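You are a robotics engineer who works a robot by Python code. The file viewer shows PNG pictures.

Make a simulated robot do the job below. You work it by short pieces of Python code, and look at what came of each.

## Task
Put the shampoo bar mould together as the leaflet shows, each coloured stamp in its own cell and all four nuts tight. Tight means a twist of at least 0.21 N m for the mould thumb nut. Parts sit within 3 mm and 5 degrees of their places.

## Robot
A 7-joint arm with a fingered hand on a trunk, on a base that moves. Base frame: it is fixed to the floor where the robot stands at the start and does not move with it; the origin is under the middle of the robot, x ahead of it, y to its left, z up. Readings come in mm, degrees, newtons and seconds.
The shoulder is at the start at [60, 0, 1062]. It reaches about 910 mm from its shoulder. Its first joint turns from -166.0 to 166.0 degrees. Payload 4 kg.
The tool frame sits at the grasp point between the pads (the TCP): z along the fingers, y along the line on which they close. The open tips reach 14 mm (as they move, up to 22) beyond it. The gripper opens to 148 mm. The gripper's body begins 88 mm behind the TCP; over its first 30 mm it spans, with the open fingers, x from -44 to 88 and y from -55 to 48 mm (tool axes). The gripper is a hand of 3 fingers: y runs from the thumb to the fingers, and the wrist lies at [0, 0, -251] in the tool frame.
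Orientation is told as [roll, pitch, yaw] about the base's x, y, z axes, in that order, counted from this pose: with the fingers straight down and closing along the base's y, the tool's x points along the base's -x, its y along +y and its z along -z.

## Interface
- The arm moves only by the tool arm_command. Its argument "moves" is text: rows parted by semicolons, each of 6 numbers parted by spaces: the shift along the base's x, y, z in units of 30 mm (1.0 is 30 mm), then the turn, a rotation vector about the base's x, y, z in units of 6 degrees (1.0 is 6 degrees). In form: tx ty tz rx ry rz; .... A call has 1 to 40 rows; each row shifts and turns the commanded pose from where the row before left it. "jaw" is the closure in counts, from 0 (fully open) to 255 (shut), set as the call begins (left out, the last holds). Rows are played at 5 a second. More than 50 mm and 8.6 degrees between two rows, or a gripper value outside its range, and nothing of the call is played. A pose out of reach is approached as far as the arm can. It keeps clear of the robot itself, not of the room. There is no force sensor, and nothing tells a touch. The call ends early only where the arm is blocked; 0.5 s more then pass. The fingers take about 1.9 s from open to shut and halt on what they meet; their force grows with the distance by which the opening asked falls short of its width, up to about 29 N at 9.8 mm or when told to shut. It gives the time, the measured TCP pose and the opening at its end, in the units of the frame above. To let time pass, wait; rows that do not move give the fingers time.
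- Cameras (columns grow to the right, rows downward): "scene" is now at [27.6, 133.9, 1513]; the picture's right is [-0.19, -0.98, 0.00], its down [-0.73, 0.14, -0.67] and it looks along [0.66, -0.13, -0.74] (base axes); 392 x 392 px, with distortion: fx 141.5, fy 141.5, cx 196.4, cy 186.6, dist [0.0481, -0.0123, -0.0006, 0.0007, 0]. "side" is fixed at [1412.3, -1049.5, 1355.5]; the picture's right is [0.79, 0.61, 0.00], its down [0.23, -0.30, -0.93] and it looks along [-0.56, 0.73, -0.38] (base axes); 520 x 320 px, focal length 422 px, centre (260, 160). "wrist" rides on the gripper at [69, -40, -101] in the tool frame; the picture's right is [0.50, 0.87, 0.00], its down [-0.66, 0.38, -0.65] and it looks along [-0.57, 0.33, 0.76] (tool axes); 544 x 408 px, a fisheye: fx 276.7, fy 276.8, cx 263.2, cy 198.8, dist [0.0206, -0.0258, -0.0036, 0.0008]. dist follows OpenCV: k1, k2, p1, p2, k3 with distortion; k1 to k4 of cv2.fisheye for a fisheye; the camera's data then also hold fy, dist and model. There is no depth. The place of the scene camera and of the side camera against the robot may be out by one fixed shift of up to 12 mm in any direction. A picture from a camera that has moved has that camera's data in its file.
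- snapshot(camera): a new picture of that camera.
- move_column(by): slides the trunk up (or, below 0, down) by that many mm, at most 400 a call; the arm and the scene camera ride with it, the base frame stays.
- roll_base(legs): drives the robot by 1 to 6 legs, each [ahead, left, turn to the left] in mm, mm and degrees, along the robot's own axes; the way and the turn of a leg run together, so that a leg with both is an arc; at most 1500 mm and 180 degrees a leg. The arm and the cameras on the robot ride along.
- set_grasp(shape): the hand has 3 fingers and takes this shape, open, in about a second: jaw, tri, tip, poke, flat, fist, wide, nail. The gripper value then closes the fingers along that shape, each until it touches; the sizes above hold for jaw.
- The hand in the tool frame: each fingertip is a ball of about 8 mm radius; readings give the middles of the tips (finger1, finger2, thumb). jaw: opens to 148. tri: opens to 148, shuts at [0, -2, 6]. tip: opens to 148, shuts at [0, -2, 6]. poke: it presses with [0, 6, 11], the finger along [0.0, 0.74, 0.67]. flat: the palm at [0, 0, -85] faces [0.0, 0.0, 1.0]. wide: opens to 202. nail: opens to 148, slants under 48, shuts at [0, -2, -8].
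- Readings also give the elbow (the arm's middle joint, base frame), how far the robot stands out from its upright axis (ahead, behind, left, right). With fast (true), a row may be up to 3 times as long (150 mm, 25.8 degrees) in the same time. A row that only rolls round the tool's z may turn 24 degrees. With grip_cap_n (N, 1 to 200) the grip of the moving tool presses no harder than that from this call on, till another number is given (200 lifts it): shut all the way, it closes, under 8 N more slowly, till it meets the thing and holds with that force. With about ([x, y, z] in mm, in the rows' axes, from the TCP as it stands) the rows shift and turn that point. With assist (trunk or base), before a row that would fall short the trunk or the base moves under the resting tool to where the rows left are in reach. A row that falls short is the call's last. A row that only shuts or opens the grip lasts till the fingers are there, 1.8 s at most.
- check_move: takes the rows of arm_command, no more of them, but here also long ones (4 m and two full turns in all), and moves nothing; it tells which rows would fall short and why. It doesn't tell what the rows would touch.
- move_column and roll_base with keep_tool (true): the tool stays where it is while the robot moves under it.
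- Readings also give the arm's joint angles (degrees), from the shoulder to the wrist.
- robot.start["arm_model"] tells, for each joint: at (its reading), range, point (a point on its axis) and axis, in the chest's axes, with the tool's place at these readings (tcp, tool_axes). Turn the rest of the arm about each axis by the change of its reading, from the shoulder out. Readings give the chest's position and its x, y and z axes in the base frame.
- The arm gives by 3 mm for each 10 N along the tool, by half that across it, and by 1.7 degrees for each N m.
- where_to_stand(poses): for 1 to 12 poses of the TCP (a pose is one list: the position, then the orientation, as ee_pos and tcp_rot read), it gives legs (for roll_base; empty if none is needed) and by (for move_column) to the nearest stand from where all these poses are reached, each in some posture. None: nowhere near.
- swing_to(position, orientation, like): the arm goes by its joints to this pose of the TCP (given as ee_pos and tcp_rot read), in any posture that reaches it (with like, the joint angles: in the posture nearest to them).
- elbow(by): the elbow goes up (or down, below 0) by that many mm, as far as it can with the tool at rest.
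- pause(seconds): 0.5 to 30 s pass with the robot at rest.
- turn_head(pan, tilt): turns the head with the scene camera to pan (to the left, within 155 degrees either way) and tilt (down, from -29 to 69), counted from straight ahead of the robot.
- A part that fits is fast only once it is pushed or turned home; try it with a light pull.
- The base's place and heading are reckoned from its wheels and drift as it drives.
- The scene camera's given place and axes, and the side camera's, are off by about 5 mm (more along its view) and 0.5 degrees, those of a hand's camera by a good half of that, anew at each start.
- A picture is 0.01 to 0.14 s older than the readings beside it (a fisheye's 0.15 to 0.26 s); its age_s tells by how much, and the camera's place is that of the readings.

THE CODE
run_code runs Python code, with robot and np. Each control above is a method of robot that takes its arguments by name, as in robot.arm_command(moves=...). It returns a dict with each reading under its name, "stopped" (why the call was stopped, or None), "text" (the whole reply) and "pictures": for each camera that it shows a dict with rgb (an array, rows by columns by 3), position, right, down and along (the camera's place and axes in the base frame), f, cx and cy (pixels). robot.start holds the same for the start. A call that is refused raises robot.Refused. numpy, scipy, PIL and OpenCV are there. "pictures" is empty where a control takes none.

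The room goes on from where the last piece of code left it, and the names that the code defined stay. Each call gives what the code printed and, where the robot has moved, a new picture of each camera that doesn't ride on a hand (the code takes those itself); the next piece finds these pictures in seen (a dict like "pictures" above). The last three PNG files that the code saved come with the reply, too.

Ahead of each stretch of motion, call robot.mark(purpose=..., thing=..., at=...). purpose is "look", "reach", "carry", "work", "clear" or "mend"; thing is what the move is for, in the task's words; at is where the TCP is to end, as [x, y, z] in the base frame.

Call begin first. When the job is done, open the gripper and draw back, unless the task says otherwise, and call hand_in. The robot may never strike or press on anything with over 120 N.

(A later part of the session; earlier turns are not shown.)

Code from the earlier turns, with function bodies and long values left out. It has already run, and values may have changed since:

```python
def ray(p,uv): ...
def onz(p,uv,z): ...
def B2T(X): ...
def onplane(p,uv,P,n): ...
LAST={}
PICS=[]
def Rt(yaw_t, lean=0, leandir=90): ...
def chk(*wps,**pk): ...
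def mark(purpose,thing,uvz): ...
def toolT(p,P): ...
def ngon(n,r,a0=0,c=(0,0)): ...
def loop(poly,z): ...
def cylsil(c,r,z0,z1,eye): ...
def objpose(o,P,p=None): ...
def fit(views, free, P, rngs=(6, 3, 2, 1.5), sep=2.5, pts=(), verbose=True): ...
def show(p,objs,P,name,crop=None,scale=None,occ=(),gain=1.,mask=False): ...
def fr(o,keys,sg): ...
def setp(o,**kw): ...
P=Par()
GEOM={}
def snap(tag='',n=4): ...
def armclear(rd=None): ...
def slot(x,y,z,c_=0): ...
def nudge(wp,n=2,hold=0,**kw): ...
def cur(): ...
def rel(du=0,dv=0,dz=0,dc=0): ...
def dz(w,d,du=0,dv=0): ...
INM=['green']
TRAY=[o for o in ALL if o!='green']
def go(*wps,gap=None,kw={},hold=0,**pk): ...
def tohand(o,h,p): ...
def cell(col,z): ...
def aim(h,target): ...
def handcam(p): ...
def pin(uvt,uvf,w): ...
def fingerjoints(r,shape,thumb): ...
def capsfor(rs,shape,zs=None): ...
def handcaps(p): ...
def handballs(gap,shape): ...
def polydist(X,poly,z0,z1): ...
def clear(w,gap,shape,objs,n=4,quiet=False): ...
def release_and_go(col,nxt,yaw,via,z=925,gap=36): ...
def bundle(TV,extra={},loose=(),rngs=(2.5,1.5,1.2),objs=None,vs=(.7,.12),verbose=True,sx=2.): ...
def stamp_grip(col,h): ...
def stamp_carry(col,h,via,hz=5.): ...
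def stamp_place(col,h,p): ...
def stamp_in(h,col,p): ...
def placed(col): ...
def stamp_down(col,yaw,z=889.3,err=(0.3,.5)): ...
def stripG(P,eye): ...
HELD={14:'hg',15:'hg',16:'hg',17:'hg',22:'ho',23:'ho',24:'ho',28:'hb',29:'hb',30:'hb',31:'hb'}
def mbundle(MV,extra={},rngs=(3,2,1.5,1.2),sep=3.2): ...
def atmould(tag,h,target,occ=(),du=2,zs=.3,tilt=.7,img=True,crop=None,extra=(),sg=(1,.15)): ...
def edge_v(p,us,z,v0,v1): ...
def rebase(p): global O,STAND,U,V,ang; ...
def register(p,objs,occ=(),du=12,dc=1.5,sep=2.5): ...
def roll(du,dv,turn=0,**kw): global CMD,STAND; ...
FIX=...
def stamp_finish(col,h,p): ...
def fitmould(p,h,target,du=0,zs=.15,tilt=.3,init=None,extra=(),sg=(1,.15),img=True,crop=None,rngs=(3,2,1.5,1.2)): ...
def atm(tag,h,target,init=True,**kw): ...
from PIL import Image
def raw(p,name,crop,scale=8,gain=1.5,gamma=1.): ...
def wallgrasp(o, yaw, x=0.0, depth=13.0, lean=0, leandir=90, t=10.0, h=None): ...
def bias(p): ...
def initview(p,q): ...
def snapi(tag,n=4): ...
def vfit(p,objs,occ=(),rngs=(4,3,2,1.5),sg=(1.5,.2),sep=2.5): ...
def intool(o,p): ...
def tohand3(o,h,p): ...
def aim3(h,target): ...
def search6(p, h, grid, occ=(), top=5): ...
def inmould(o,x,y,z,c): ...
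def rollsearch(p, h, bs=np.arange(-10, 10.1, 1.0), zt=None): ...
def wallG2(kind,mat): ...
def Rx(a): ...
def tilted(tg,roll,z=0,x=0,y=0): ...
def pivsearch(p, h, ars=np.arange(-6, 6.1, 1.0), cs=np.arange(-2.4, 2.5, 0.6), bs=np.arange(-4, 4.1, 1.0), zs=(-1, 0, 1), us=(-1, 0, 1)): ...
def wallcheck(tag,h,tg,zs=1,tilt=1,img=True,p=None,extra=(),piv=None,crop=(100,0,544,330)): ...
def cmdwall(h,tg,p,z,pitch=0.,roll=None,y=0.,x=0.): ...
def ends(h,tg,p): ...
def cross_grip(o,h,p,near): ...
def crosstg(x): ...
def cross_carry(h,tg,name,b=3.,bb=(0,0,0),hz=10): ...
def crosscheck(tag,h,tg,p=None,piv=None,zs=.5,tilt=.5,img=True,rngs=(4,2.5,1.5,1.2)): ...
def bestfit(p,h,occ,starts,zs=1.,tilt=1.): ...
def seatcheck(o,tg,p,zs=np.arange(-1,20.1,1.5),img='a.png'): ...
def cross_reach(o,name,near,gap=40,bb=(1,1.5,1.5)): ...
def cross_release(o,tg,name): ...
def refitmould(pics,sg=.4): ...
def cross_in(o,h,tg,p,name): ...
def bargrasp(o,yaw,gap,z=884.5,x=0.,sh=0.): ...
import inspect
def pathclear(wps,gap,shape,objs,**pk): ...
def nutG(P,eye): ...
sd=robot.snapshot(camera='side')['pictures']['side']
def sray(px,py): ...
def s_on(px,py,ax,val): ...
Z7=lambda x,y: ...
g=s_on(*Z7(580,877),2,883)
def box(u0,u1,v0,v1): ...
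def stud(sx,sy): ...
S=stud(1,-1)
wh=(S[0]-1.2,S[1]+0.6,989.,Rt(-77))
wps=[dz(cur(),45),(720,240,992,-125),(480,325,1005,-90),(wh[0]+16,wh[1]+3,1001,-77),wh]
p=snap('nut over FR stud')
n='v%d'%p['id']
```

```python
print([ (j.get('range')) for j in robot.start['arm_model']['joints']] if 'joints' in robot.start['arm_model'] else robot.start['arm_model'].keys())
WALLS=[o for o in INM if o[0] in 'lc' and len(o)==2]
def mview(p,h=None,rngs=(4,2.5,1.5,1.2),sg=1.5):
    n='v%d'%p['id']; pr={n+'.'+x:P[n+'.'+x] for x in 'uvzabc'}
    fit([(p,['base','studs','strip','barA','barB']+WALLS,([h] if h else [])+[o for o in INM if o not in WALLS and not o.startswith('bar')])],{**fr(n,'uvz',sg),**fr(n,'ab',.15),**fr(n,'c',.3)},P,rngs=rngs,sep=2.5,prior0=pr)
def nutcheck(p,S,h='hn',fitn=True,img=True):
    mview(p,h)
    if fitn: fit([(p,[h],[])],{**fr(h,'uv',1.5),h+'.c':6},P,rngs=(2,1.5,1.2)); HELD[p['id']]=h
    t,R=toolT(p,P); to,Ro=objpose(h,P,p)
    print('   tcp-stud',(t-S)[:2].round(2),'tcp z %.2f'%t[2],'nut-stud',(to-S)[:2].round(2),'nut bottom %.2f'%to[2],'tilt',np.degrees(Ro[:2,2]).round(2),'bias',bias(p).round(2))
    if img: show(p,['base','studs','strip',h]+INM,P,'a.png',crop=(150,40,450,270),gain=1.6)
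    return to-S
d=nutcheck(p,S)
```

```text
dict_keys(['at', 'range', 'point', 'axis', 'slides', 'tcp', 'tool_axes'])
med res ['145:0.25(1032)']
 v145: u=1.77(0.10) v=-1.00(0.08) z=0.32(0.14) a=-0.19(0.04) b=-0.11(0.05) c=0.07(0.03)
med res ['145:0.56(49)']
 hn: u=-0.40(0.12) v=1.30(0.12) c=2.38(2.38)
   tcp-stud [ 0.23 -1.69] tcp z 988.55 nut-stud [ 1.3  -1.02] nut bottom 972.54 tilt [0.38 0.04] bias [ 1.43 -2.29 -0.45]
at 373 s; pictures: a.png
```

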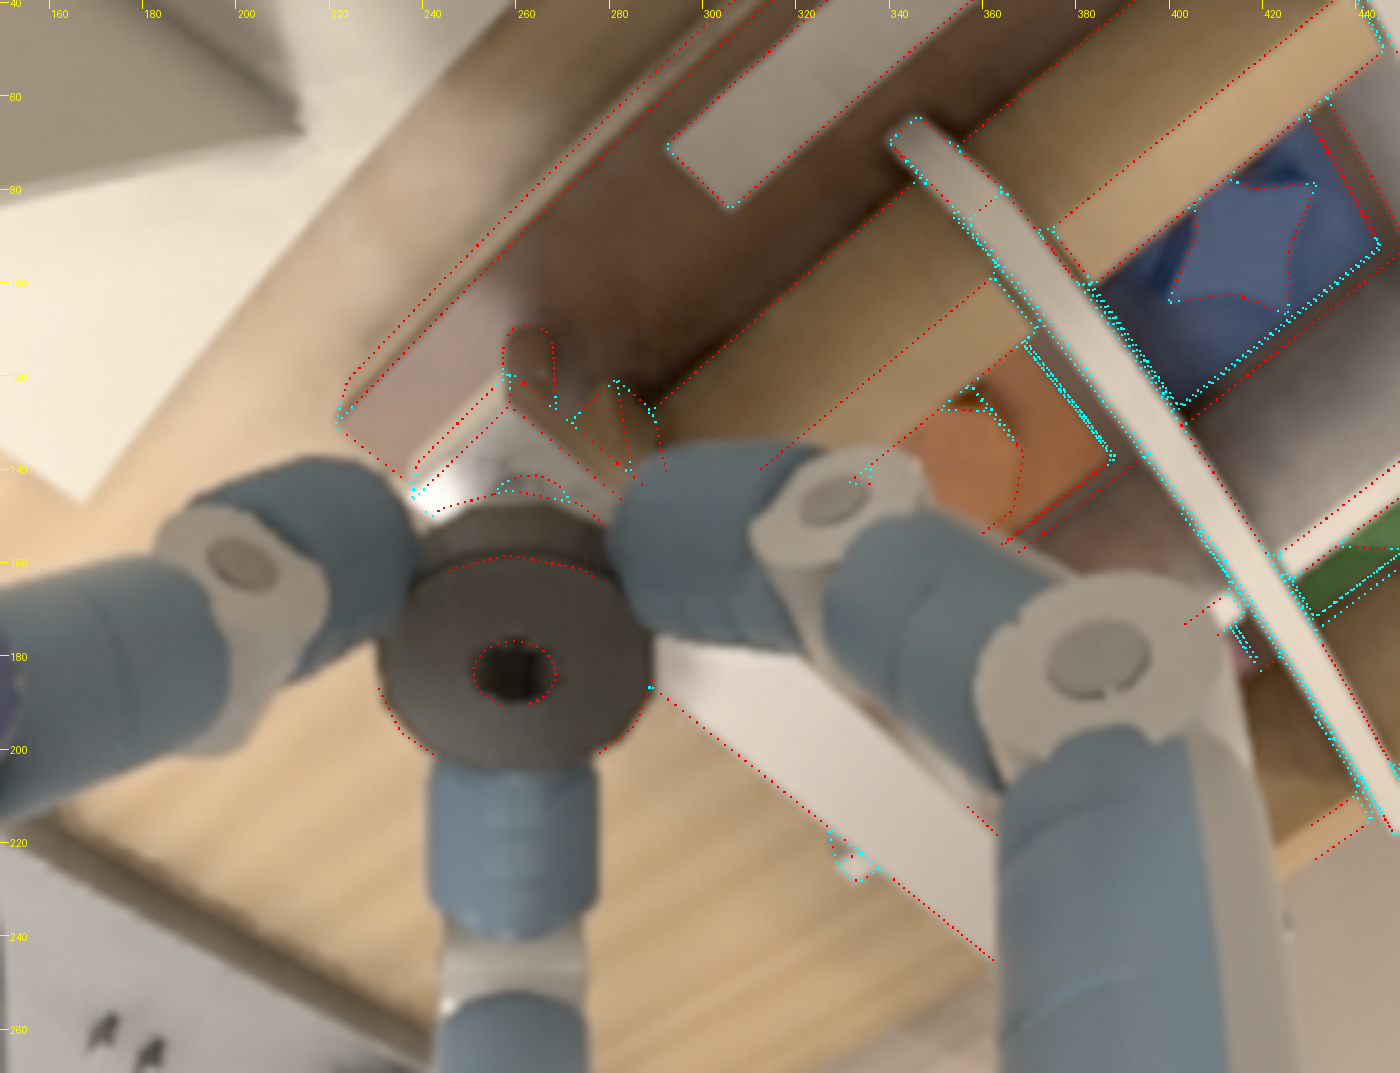

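```python
ims=[]
for i,crop in((136,(110,225,180,295)),(133,(110,240,180,310)),(129,(100,210,170,280)),(145,(220,135,300,215))):
    q=PICS[i]; x0,y0,x1,y1=crop; a=np.clip(q['rgb'][y0:y1,x0:x1].astype(float)/255*2.2,0,1)**.9
    ims.append(np.array(Image.fromarray((a*255).astype(np.uint8)).resize((640,640),Image.BICUBIC)))
Image.fromarray(np.vstack([np.hstack(ims[:2]),np.hstack(ims[2:])])).save('a.png')
acc=np.mean([robot.snapshot(camera='side')['pictures']['side']['rgb'].astype(float) for _ in range(10)],0)
ims=[np.array(Image.fromarray(np.clip(acc[y-12:y+12,x-12:x+12]*1.5,0,255).astype(np.uint8)).resize((600,600),Image.BICUBIC)) for x,y in((216,194),(319,187),(334,217),(257,133))]
Image.fromarray(np.vstack([np.hstack(ims[:2]),np.hstack(ims[2:])])).save('b.png')
print(robot.start['arm_model']['range'])
```

```text
[[-164.0, 164.0], [-84.0, 118.0], [-147.0, 147.0], [2.0, 147.0], [-164.0, 164.0], [-115.0, 115.0], [-172.0, 172.0]]
at 373 s; pictures: a.png, b.png
```

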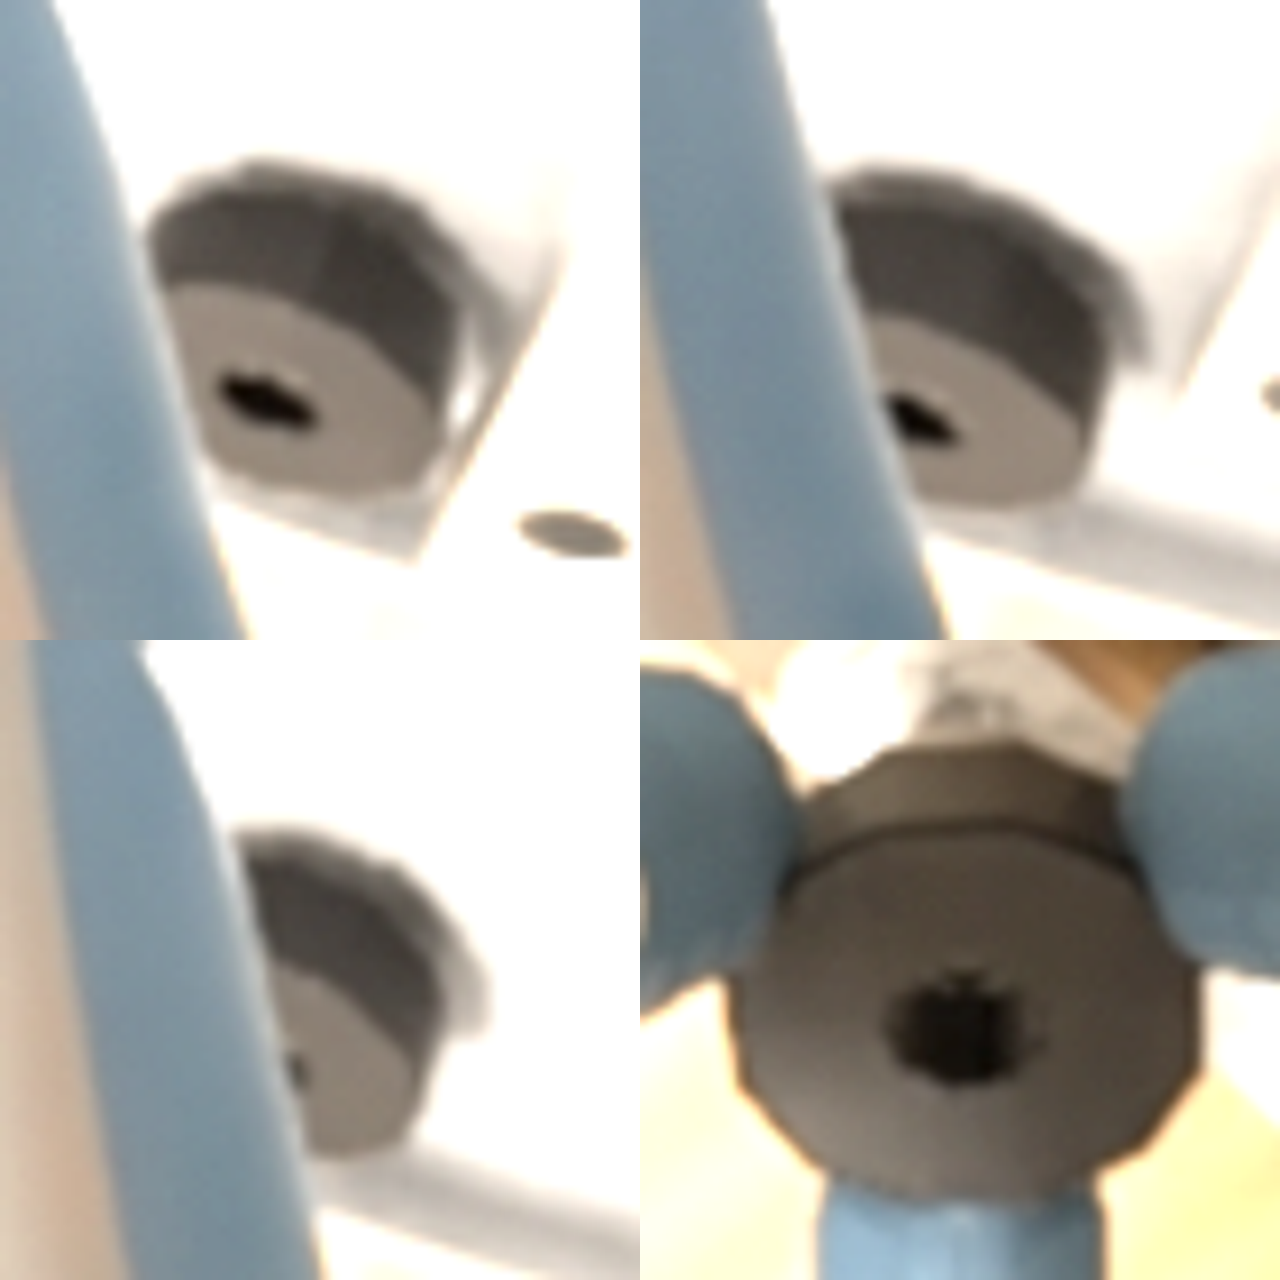

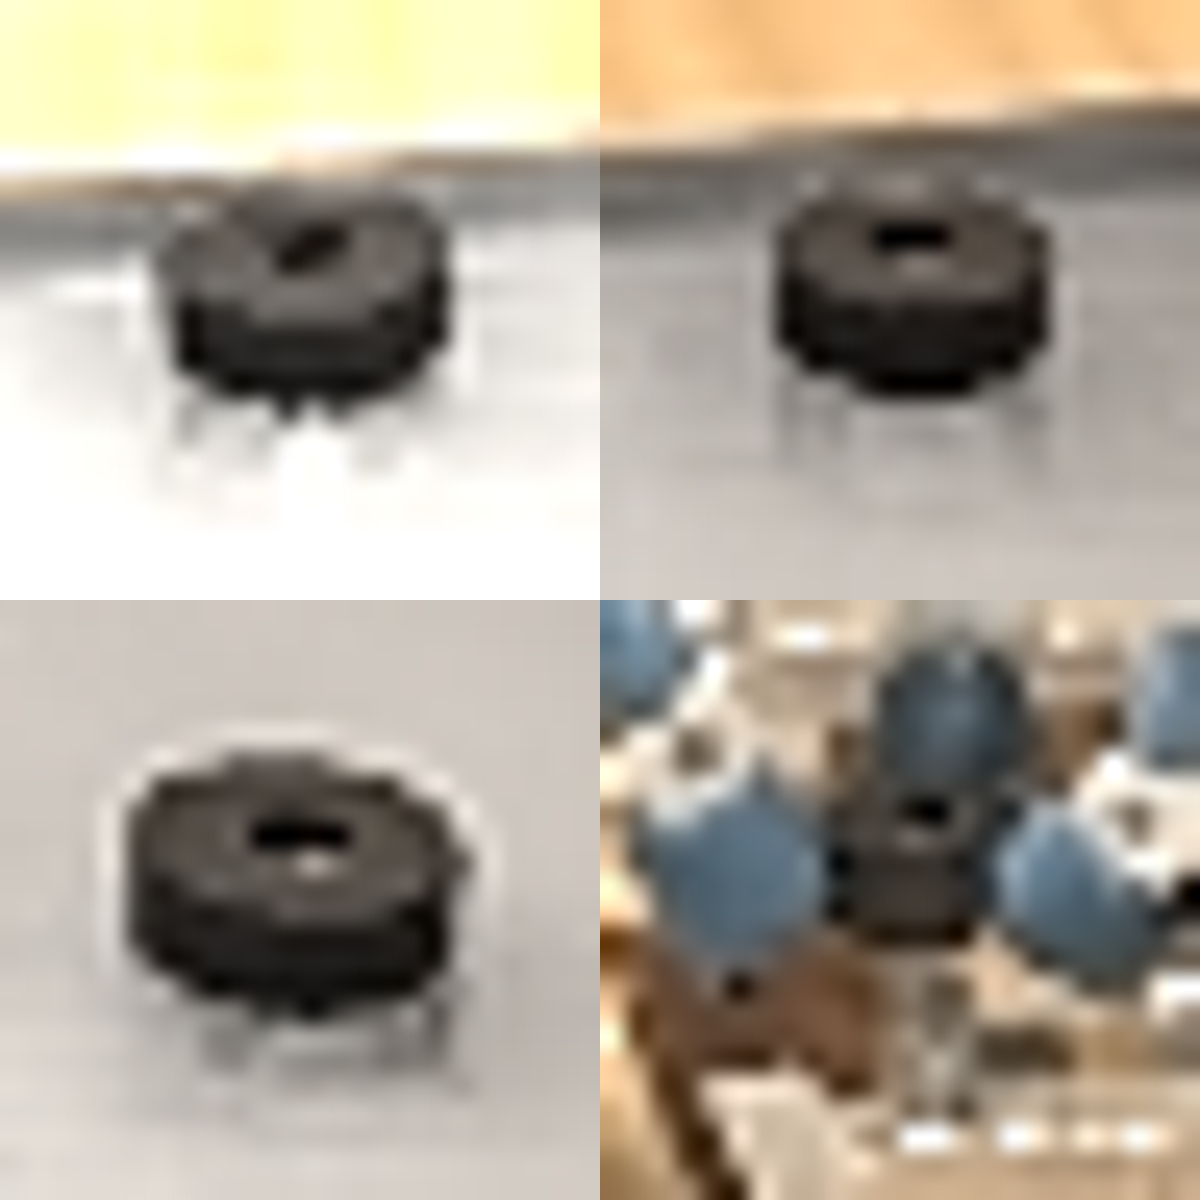

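```python
def nutG(P,eye):
    r,t,z0=P['nut.r'],P['nut.t'],P['nut.z0']; pl=ngon(12,r)
    return np.concatenate([loop(pl,t),loop(pl,z0),cylsil((0,0),r*.985,z0,t,eye),loop(ngon(16,P['nut.hr']),t)]),[(pl,z0,t)]
for k in ('nut1','nut2','nut3','nut4','hn'): GEOM[k]=nutG
P['nut.t']=13.3; P['nut.z0']=3.3; P['nut.hr']=4.1
best=[]
for c in (-12,-6,0,6,12):
    setp('hn',u=-.2,v=.8,c=c)
    fit([(p,['hn'],[])],{**fr('hn','uv',1.5),'hn.c':5,'nut.z0':.5,'nut.r':.3},P,rngs=(2,1.5,1.2))
setp('hn',c=-8)
d=nutcheck(p,S,img=False)
raw(p,'b.png',(220,135,300,215),12,2.2,1)
show(p,['hn'],P,'a.png',crop=(220,135,300,215),gain=2.2)
```

```text
med res ['145:0.21(57)']
 hn: u=-0.31(0.10) v=0.73(0.10) c=-11.43(1.55)
 nut: z0=2.92(0.28) r=14.92(0.08)
med res ['145:0.20(56)']
 hn: u=-0.32(0.10) v=0.79(0.10) c=-9.62(1.60)
 nut: z0=2.76(0.28) r=14.92(0.08)
med res ['145:0.27(56)']
 hn: u=-0.30(0.10) v=0.88(0.11) c=-4.26(1.91)
 nut: z0=2.84(0.29) r=14.93(0.09)
med res ['145:0.40(58)']
 hn: u=-0.25(0.12) v=0.88(0.11) c=7.77(2.10)
 nut: z0=2.79(0.30) r=14.91(0.10)
med res ['145:0.21(57)']
 hn: u=-0.33(0.10) v=0.79(0.10) c=16.82(1.57)
 nut: z0=2.68(0.27) r=14.88(0.08)
med res ['145:0.25(1031)']
 v145: u=1.74(0.10) v=-1.02(0.08) z=0.45(0.14) a=-0.22(0.04) b=-0.14(0.05) c=0.06(0.03)
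med res ['145:0.23(57)']
 hn: u=-0.33(0.09) v=0.79(0.08) c=-10.55(1.60)
   tcp-stud [ 0.21 -1.71] tcp z 988.68 nut-stud [ 0.81 -1.22] nut bottom 972.67 tilt [0.35 0.07] bias [ 1.41 -2.31 -0.32]
at 373 s; pictures: b.png, a.png
```

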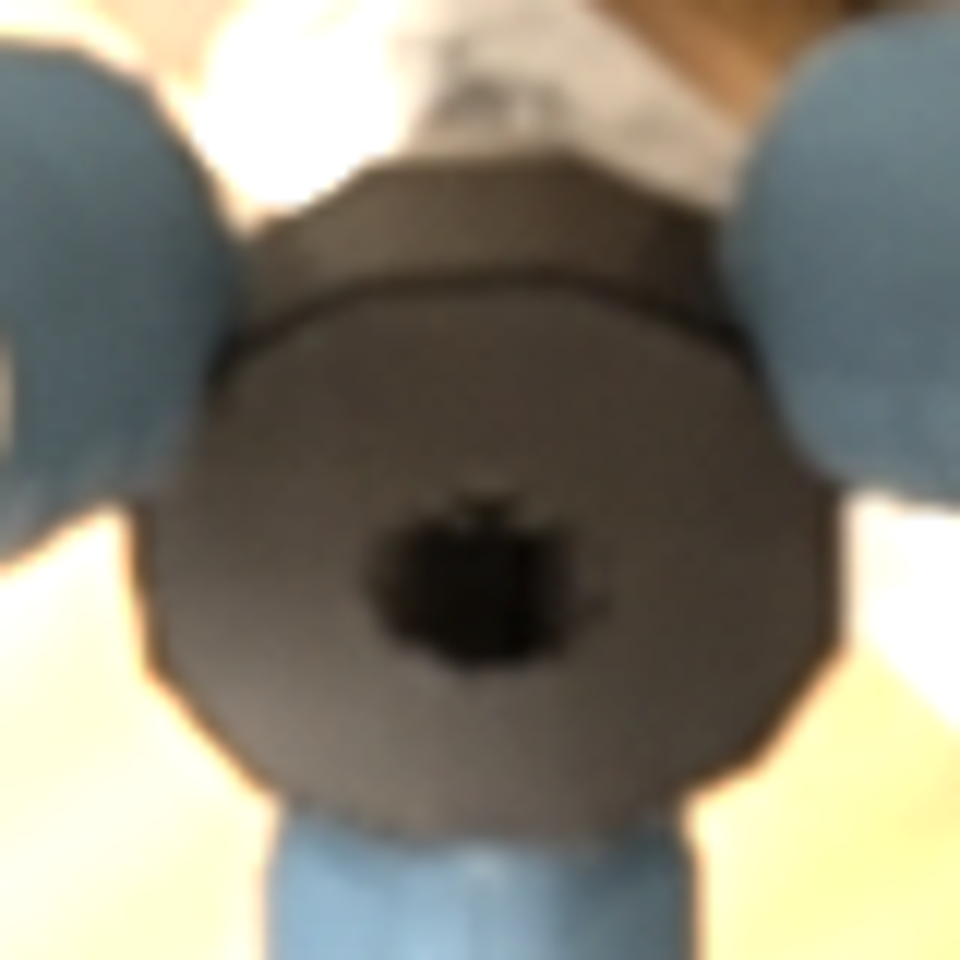

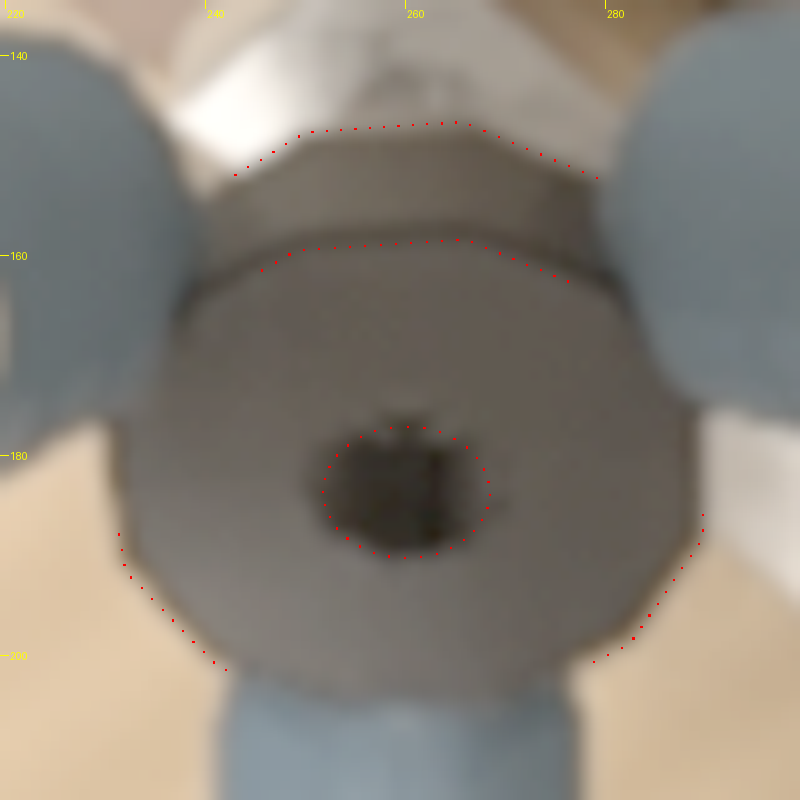

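```python
nudge(rel(-0.6,1.0,-6.3),2,hold=2)
p=snapi('nut at tip'); d=nutcheck(p,S); print(LAST['fingertips'])
```

```text
t 373.8 cmd [352.1 309.6 982.7] yaw -77.0 err [-0.2  0.  -0.6] [ 0.2   0.46 -0.  ] gap 27.0 q [-10.2, 35.0, -28.3, 98.6, 21.0, 51.6, -23.2]  
  pic 146 nut at tip n 5 track err [ 0.  -0.4 -0.5] [0.09 0.51 0.  ]
med res ['146:0.22(981)']
 v146: u=1.59(0.09) v=-1.47(0.08) z=0.19(0.14) a=-0.14(0.04) b=-0.11(0.05) c=0.01(0.03)
med res ['146:0.17(54)']
 hn: u=-0.46(0.09) v=0.95(0.08) c=-12.54(1.57)
   tcp-stud [-0.21 -0.24] tcp z 982.37 nut-stud [0.5 0.4] nut bottom 966.37 tilt [0.4  0.06] bias [ 1.59 -1.84 -0.33]
[[17.1, 9.6, 4.5], [-17.7, 8.7, 4.7], [0.3, -19.7, 5.7]]
at 374 s; pictures: scene, side, a.png
```

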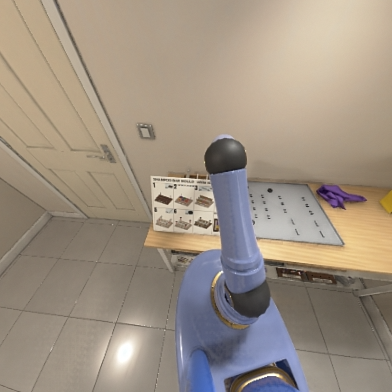

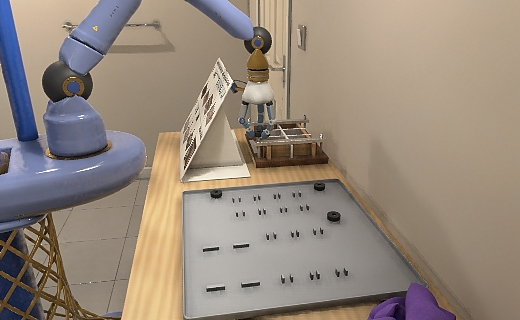

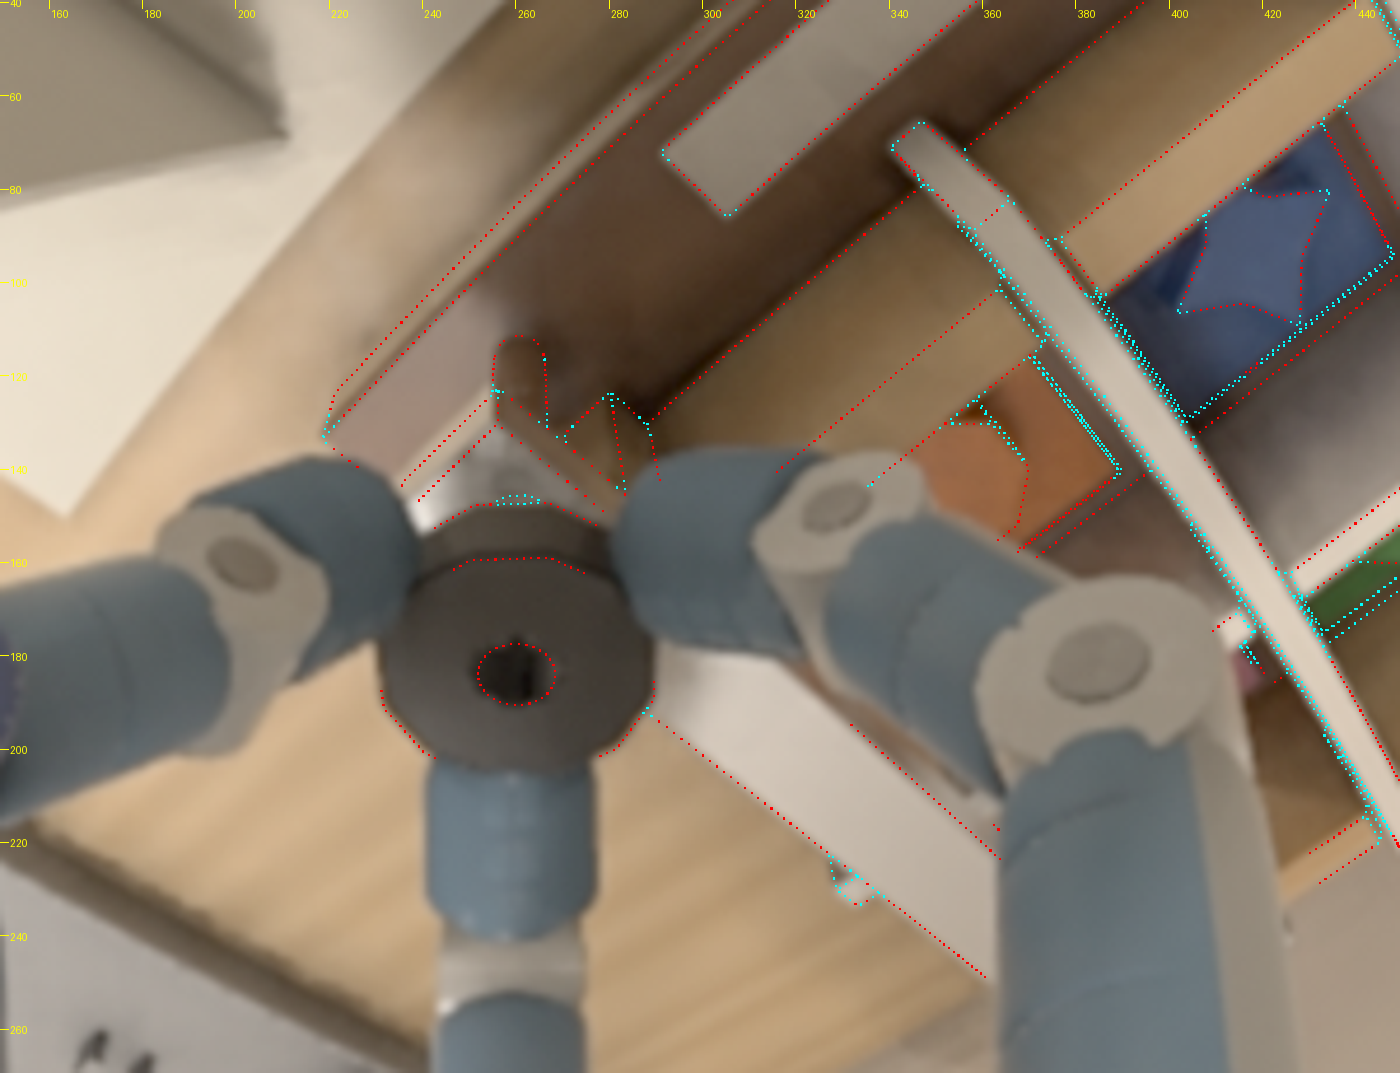

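```python
nudge(rel(-0.3,-0.2,-3.0),2,hold=2)
p=snapi('nut 3mm'); d=nutcheck(p,S); print(LAST['fingertips'])
```

```text
t 374.7 cmd [351.8 309.4 979.7] yaw -77.0 err [0.2 0.  0.5] [ 0.07  0.12 -0.  ] gap 27.0 q [-10.5, 35.3, -28.5, 98.6, 20.7, 51.3, -22.8]  
  pic 147 nut 3mm n 5 track err [ 0.6 -0.3  0.3] [ 0.07  0.05 -0.03]
med res ['147:0.23(962)']
 v147: u=1.10(0.09) v=-1.08(0.07) z=-0.12(0.14) a=-0.09(0.04) b=-0.13(0.05) c=0.03(0.03)
med res ['147:0.21(58)']
 hn: u=-0.44(0.09) v=0.81(0.08) c=-11.97(1.60)
   tcp-stud [-0.35  0.01] tcp z 979.89 nut-stud [0.36 0.62] nut bottom 963.89 tilt [-0.08  0.02] bias [ 1.75 -1.39  0.19]
[[18.3, 8.8, 5.3], [-16.9, 10.7, 5.1], [0.3, -19.7, 5.7]]
at 375 s; pictures: scene, side, a.png
```

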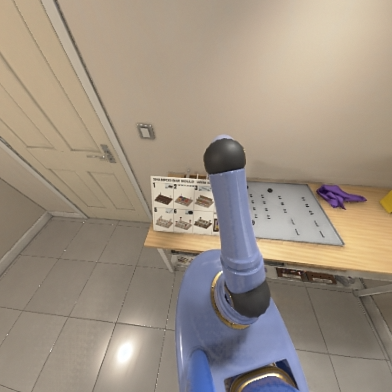

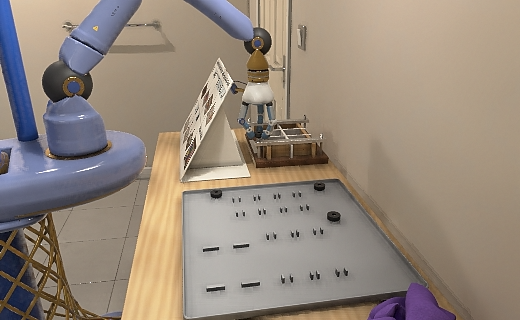

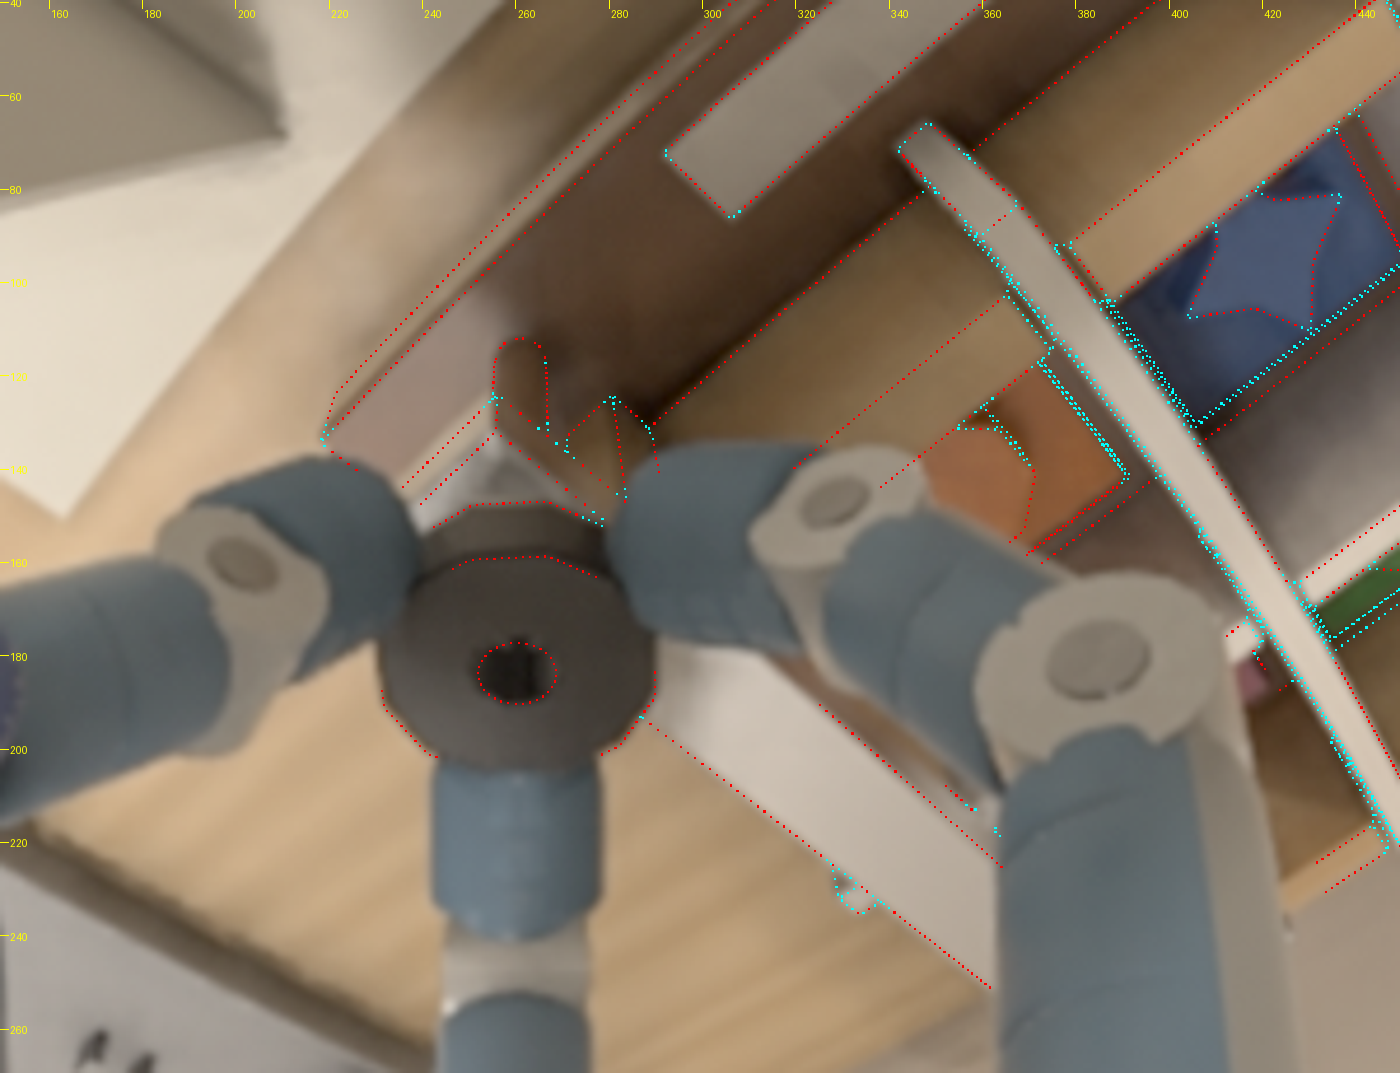

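```python
nudge(rel(0,-0.1,-3.0),2,hold=2)
p=snapi('nut 6mm'); d=nutcheck(p,S); print(LAST['fingertips'])
```

```text
t 375.6 cmd [351.8 309.3 976.7] yaw -77.0 err [-1.1 -0.9  1.8] [ 0.12 -0.08 -0.1 ] gap 26.8 q [-10.5, 35.5, -28.4, 98.7, 20.7, 51.0, -22.8]  
  pic 148 nut 6mm n 5 track err [ 0.2 -0.4  1.6] [ 0.13 -0.04 -0.07]
med res ['148:0.24(970)']
 v148: u=1.19(0.09) v=-0.99(0.07) z=-0.40(0.14) a=-0.13(0.04) b=-0.09(0.05) c=0.06(0.03)
med res ['148:0.17(58)']
 hn: u=-0.44(0.09) v=0.89(0.08) c=-11.11(1.50)
   tcp-stud [-0.76 -0.07] tcp z 977.94 nut-stud [0.04 0.56] nut bottom 961.94 tilt [-0.14 -0.01] bias [ 1.34 -1.37  1.24]
[[17.5, 10.3, 5.0], [-16.9, 10.7, 5.1], [0.3, -19.7, 5.7]]
at 376 s; pictures: scene, side, a.png
```

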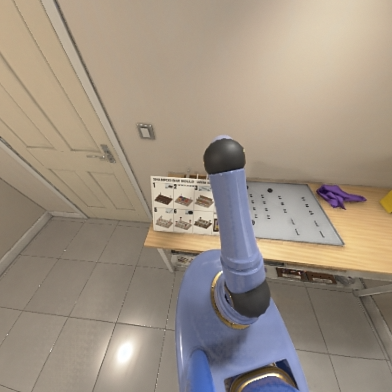

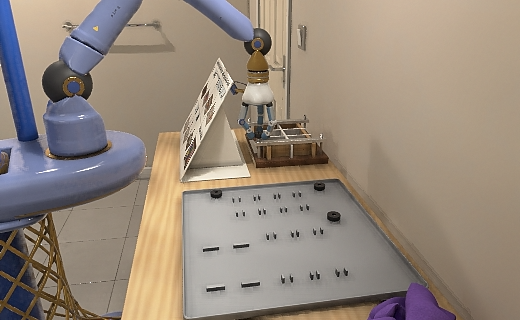

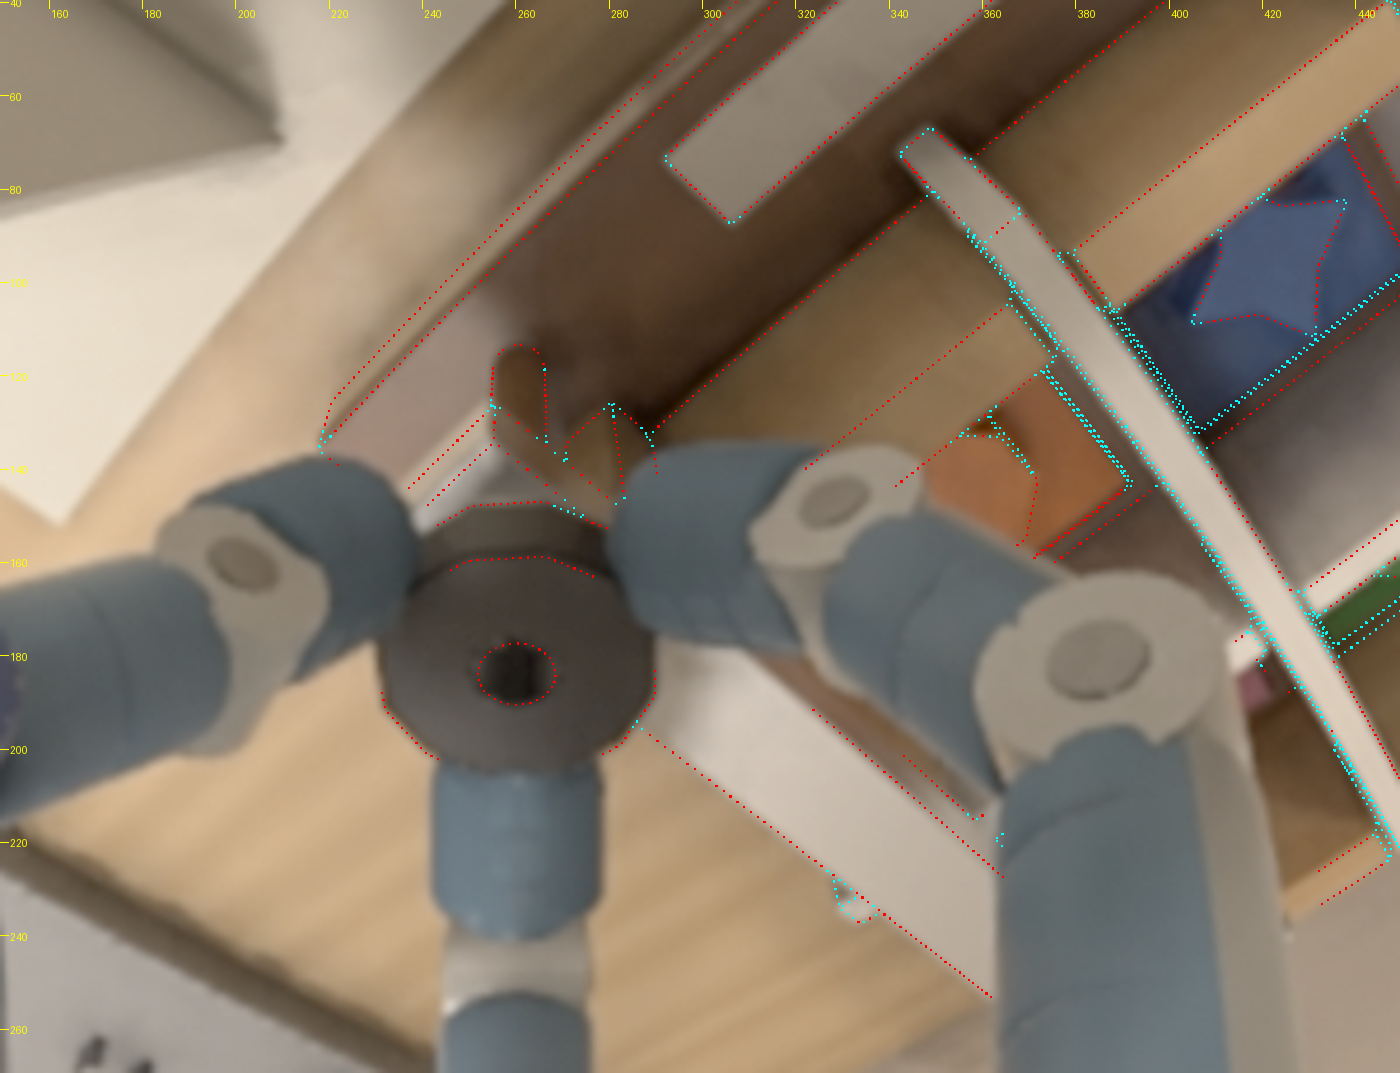

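```python
nudge(rel(0.1,-0.1,-3.0),2,hold=2)
p=snapi('nut 9mm'); d=nutcheck(p,S); print(LAST['fingertips'])
```

```text
t 376.6 cmd [351.9 309.2 973.7] yaw -77.0 err [-0.6  0.   0.3] [ 0.24 -0.15  0.1 ] gap 26.3 q [-10.4, 35.7, -28.2, 99.0, 20.9, 50.4, -23.0]  
  pic 149 nut 9mm n 5 track err [ 0.2 -0.4  0.2] [ 0.2  -0.06  0.03]
med res ['149:0.23(947)']
 v149: u=1.07(0.08) v=-1.32(0.07) z=-0.07(0.13) a=-0.10(0.04) b=-0.08(0.05) c=-0.07(0.03)
med res ['149:0.14(50)']
 hn: u=-0.47(0.09) v=0.96(0.09) c=-12.66(1.61)
   tcp-stud [-0.77 -0.52] tcp z 973.79 nut-stud [0.1  0.18] nut bottom 957.79 tilt [-0.14 -0.09] bias [ 1.23 -1.72  0.09]
[[17.0, 10.0, 4.9], [-17.0, 9.3, 5.8], [0.3, -19.7, 5.7]]
at 377 s; pictures: scene, side, a.png
```

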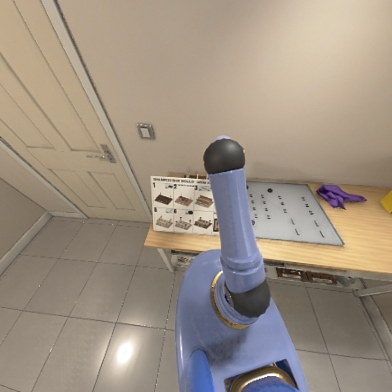

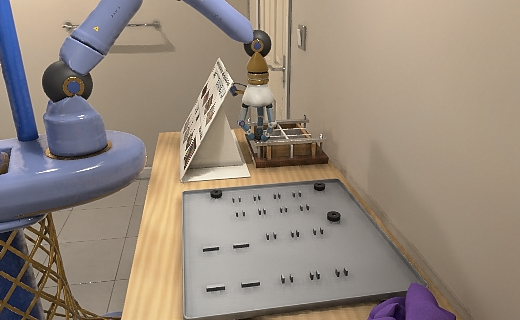

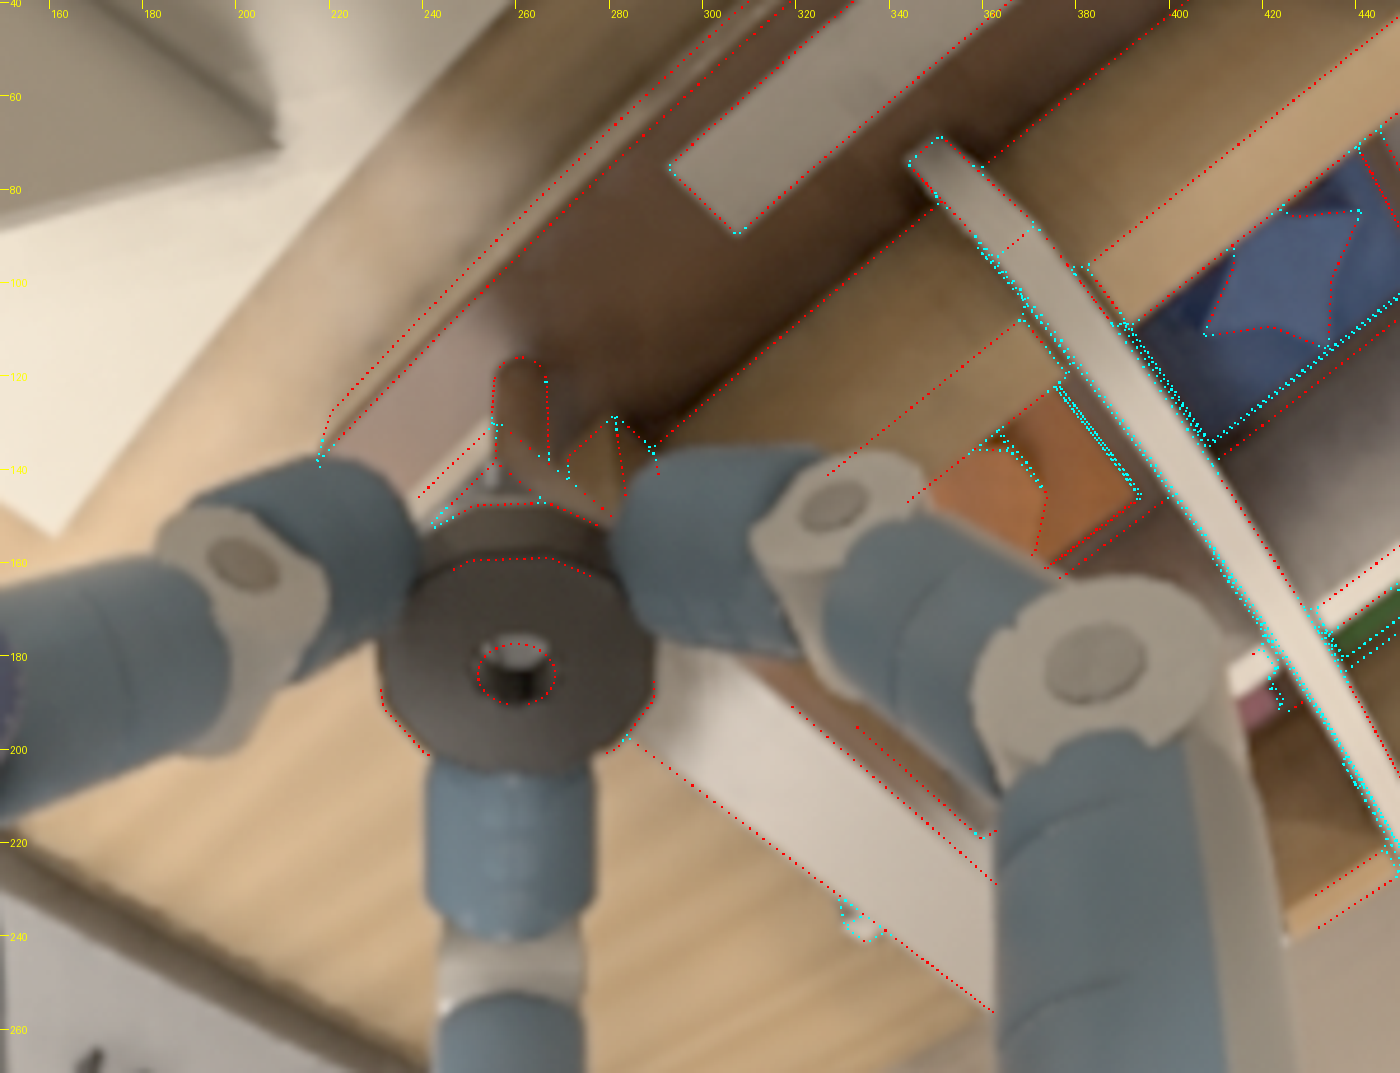

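```python
nudge(rel(0.2,0.0,-4.0),2,hold=2)
p=snapi('nut 13mm'); d=nutcheck(p,S); print(LAST['fingertips'])
```

```text
t 377.5 cmd [352.1 309.2 969.7] yaw -77.0 err [ 0.6 -0.2  0.6] [ 0.22 -0.05  0.1 ] gap 26.3 q [-10.1, 36.1, -27.9, 99.0, 21.1, 50.0, -23.2]  
  pic 150 nut 13mm n 5 track err [0.7 0.5 0.8] [0.18 0.01 0.06]
med res ['150:0.23(934)']
 v150: u=1.04(0.08) v=-1.80(0.07) z=0.17(0.13) a=-0.10(0.04) b=-0.11(0.05) c=-0.06(0.03)
med res ['150:0.25(52)']
 hn: u=-0.78(0.10) v=1.06(0.09) c=-11.58(1.81)
   tcp-stud [-0.06 -0.12] tcp z 970.63 nut-stud [0.83 0.91] nut bottom 954.63 tilt [-0.1  -0.08] bias [ 1.74 -1.32  0.93]
[[17.8, 10.1, 4.8], [-16.7, 9.7, 5.0], [0.3, -19.7, 5.7]]
at 378 s; pictures: scene, side, a.png
```

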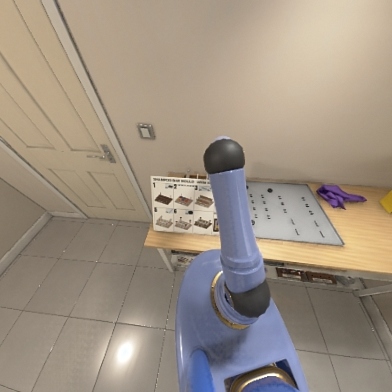

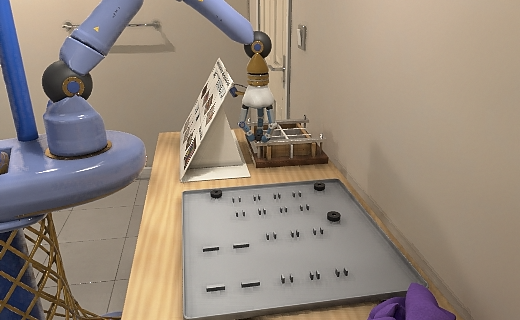

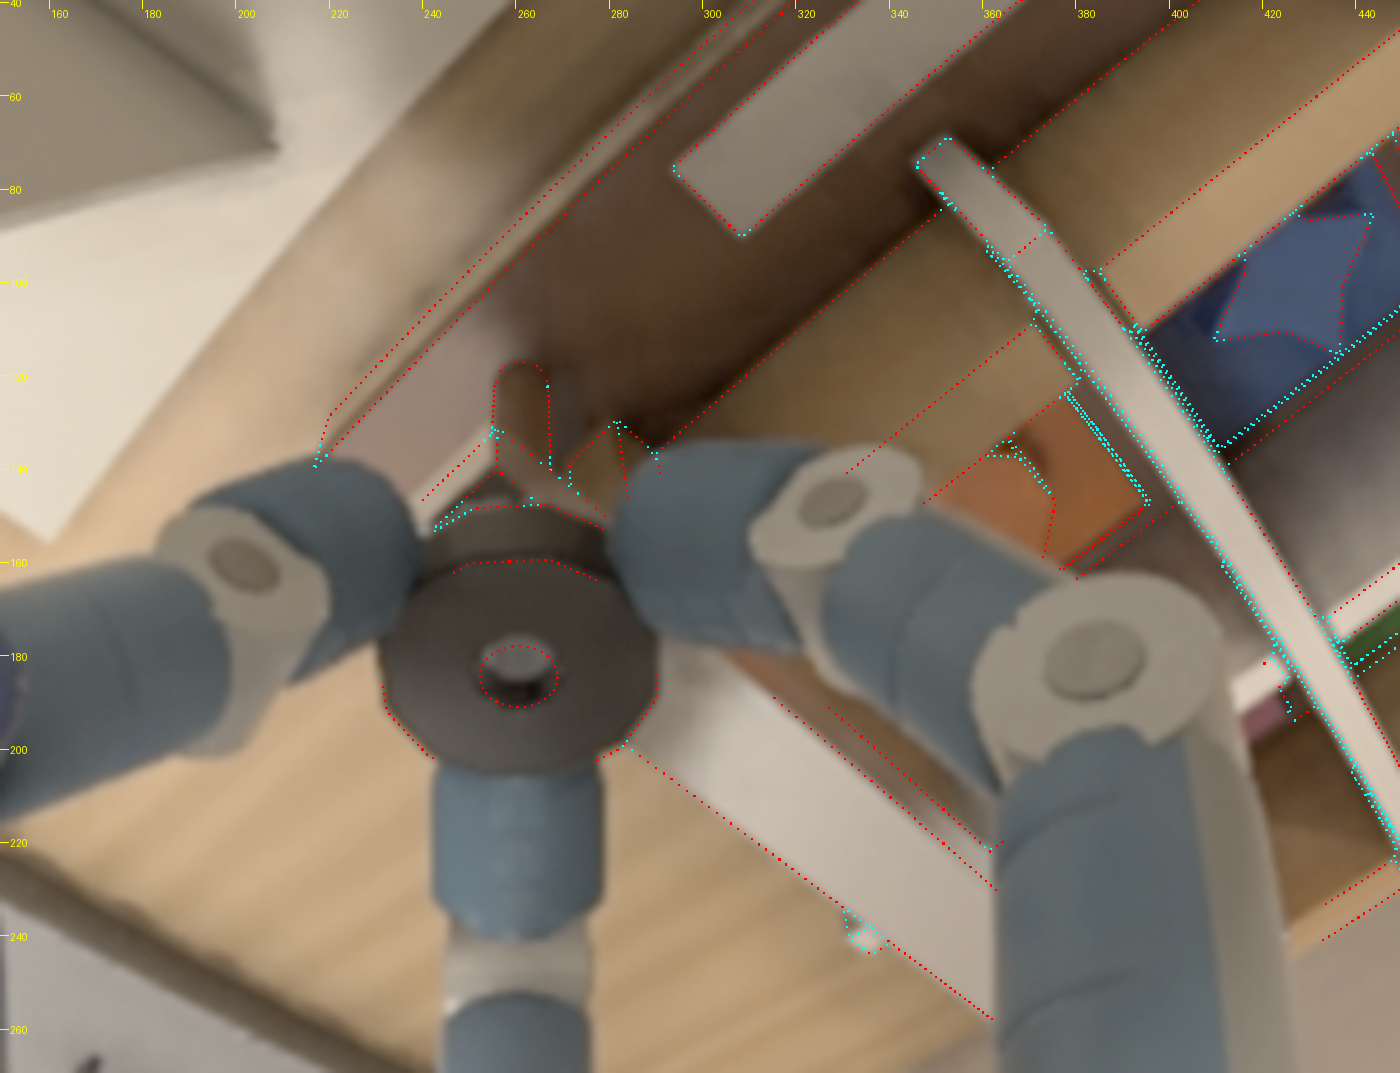

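```python
nudge(rel(-0.1,-0.1,-2.5),2,hold=2)
p=snapi('nut 15.5mm'); d=nutcheck(p,S); print(LAST['fingertips'])
```

```text
t 378.4 cmd [352.  309.1 967.2] yaw -77.0 err [-0.8 -0.6  3.6] [ 0.22 -0.05  0.1 ] gap 26.3 q [-10.0, 36.2, -27.9, 99.0, 21.2, 49.9, -23.3]  
  pic 151 nut 15.5mm n 5 track err [ 0.3 -0.   3.2] [0.22 0.01 0.01]
med res ['151:0.24(941)']
 v151: u=1.42(0.08) v=-1.10(0.07) z=-0.33(0.13) a=-0.10(0.04) b=-0.11(0.05) c=0.01(0.03)
med res ['151:0.41(56)']
 hn: u=-0.96(0.10) v=1.50(0.10) c=-11.62(1.84)
   tcp-stud [-0.2  -0.03] tcp z 970.08 nut-stud [1.08 1.27] nut bottom 954.08 tilt [-0.1  -0.12] bias [ 1.7  -1.13  2.88]
[[17.8, 10.1, 4.8], [-16.7, 9.7, 5.0], [0.3, -19.7, 5.7]]
at 378 s; pictures: scene, side, a.png
```

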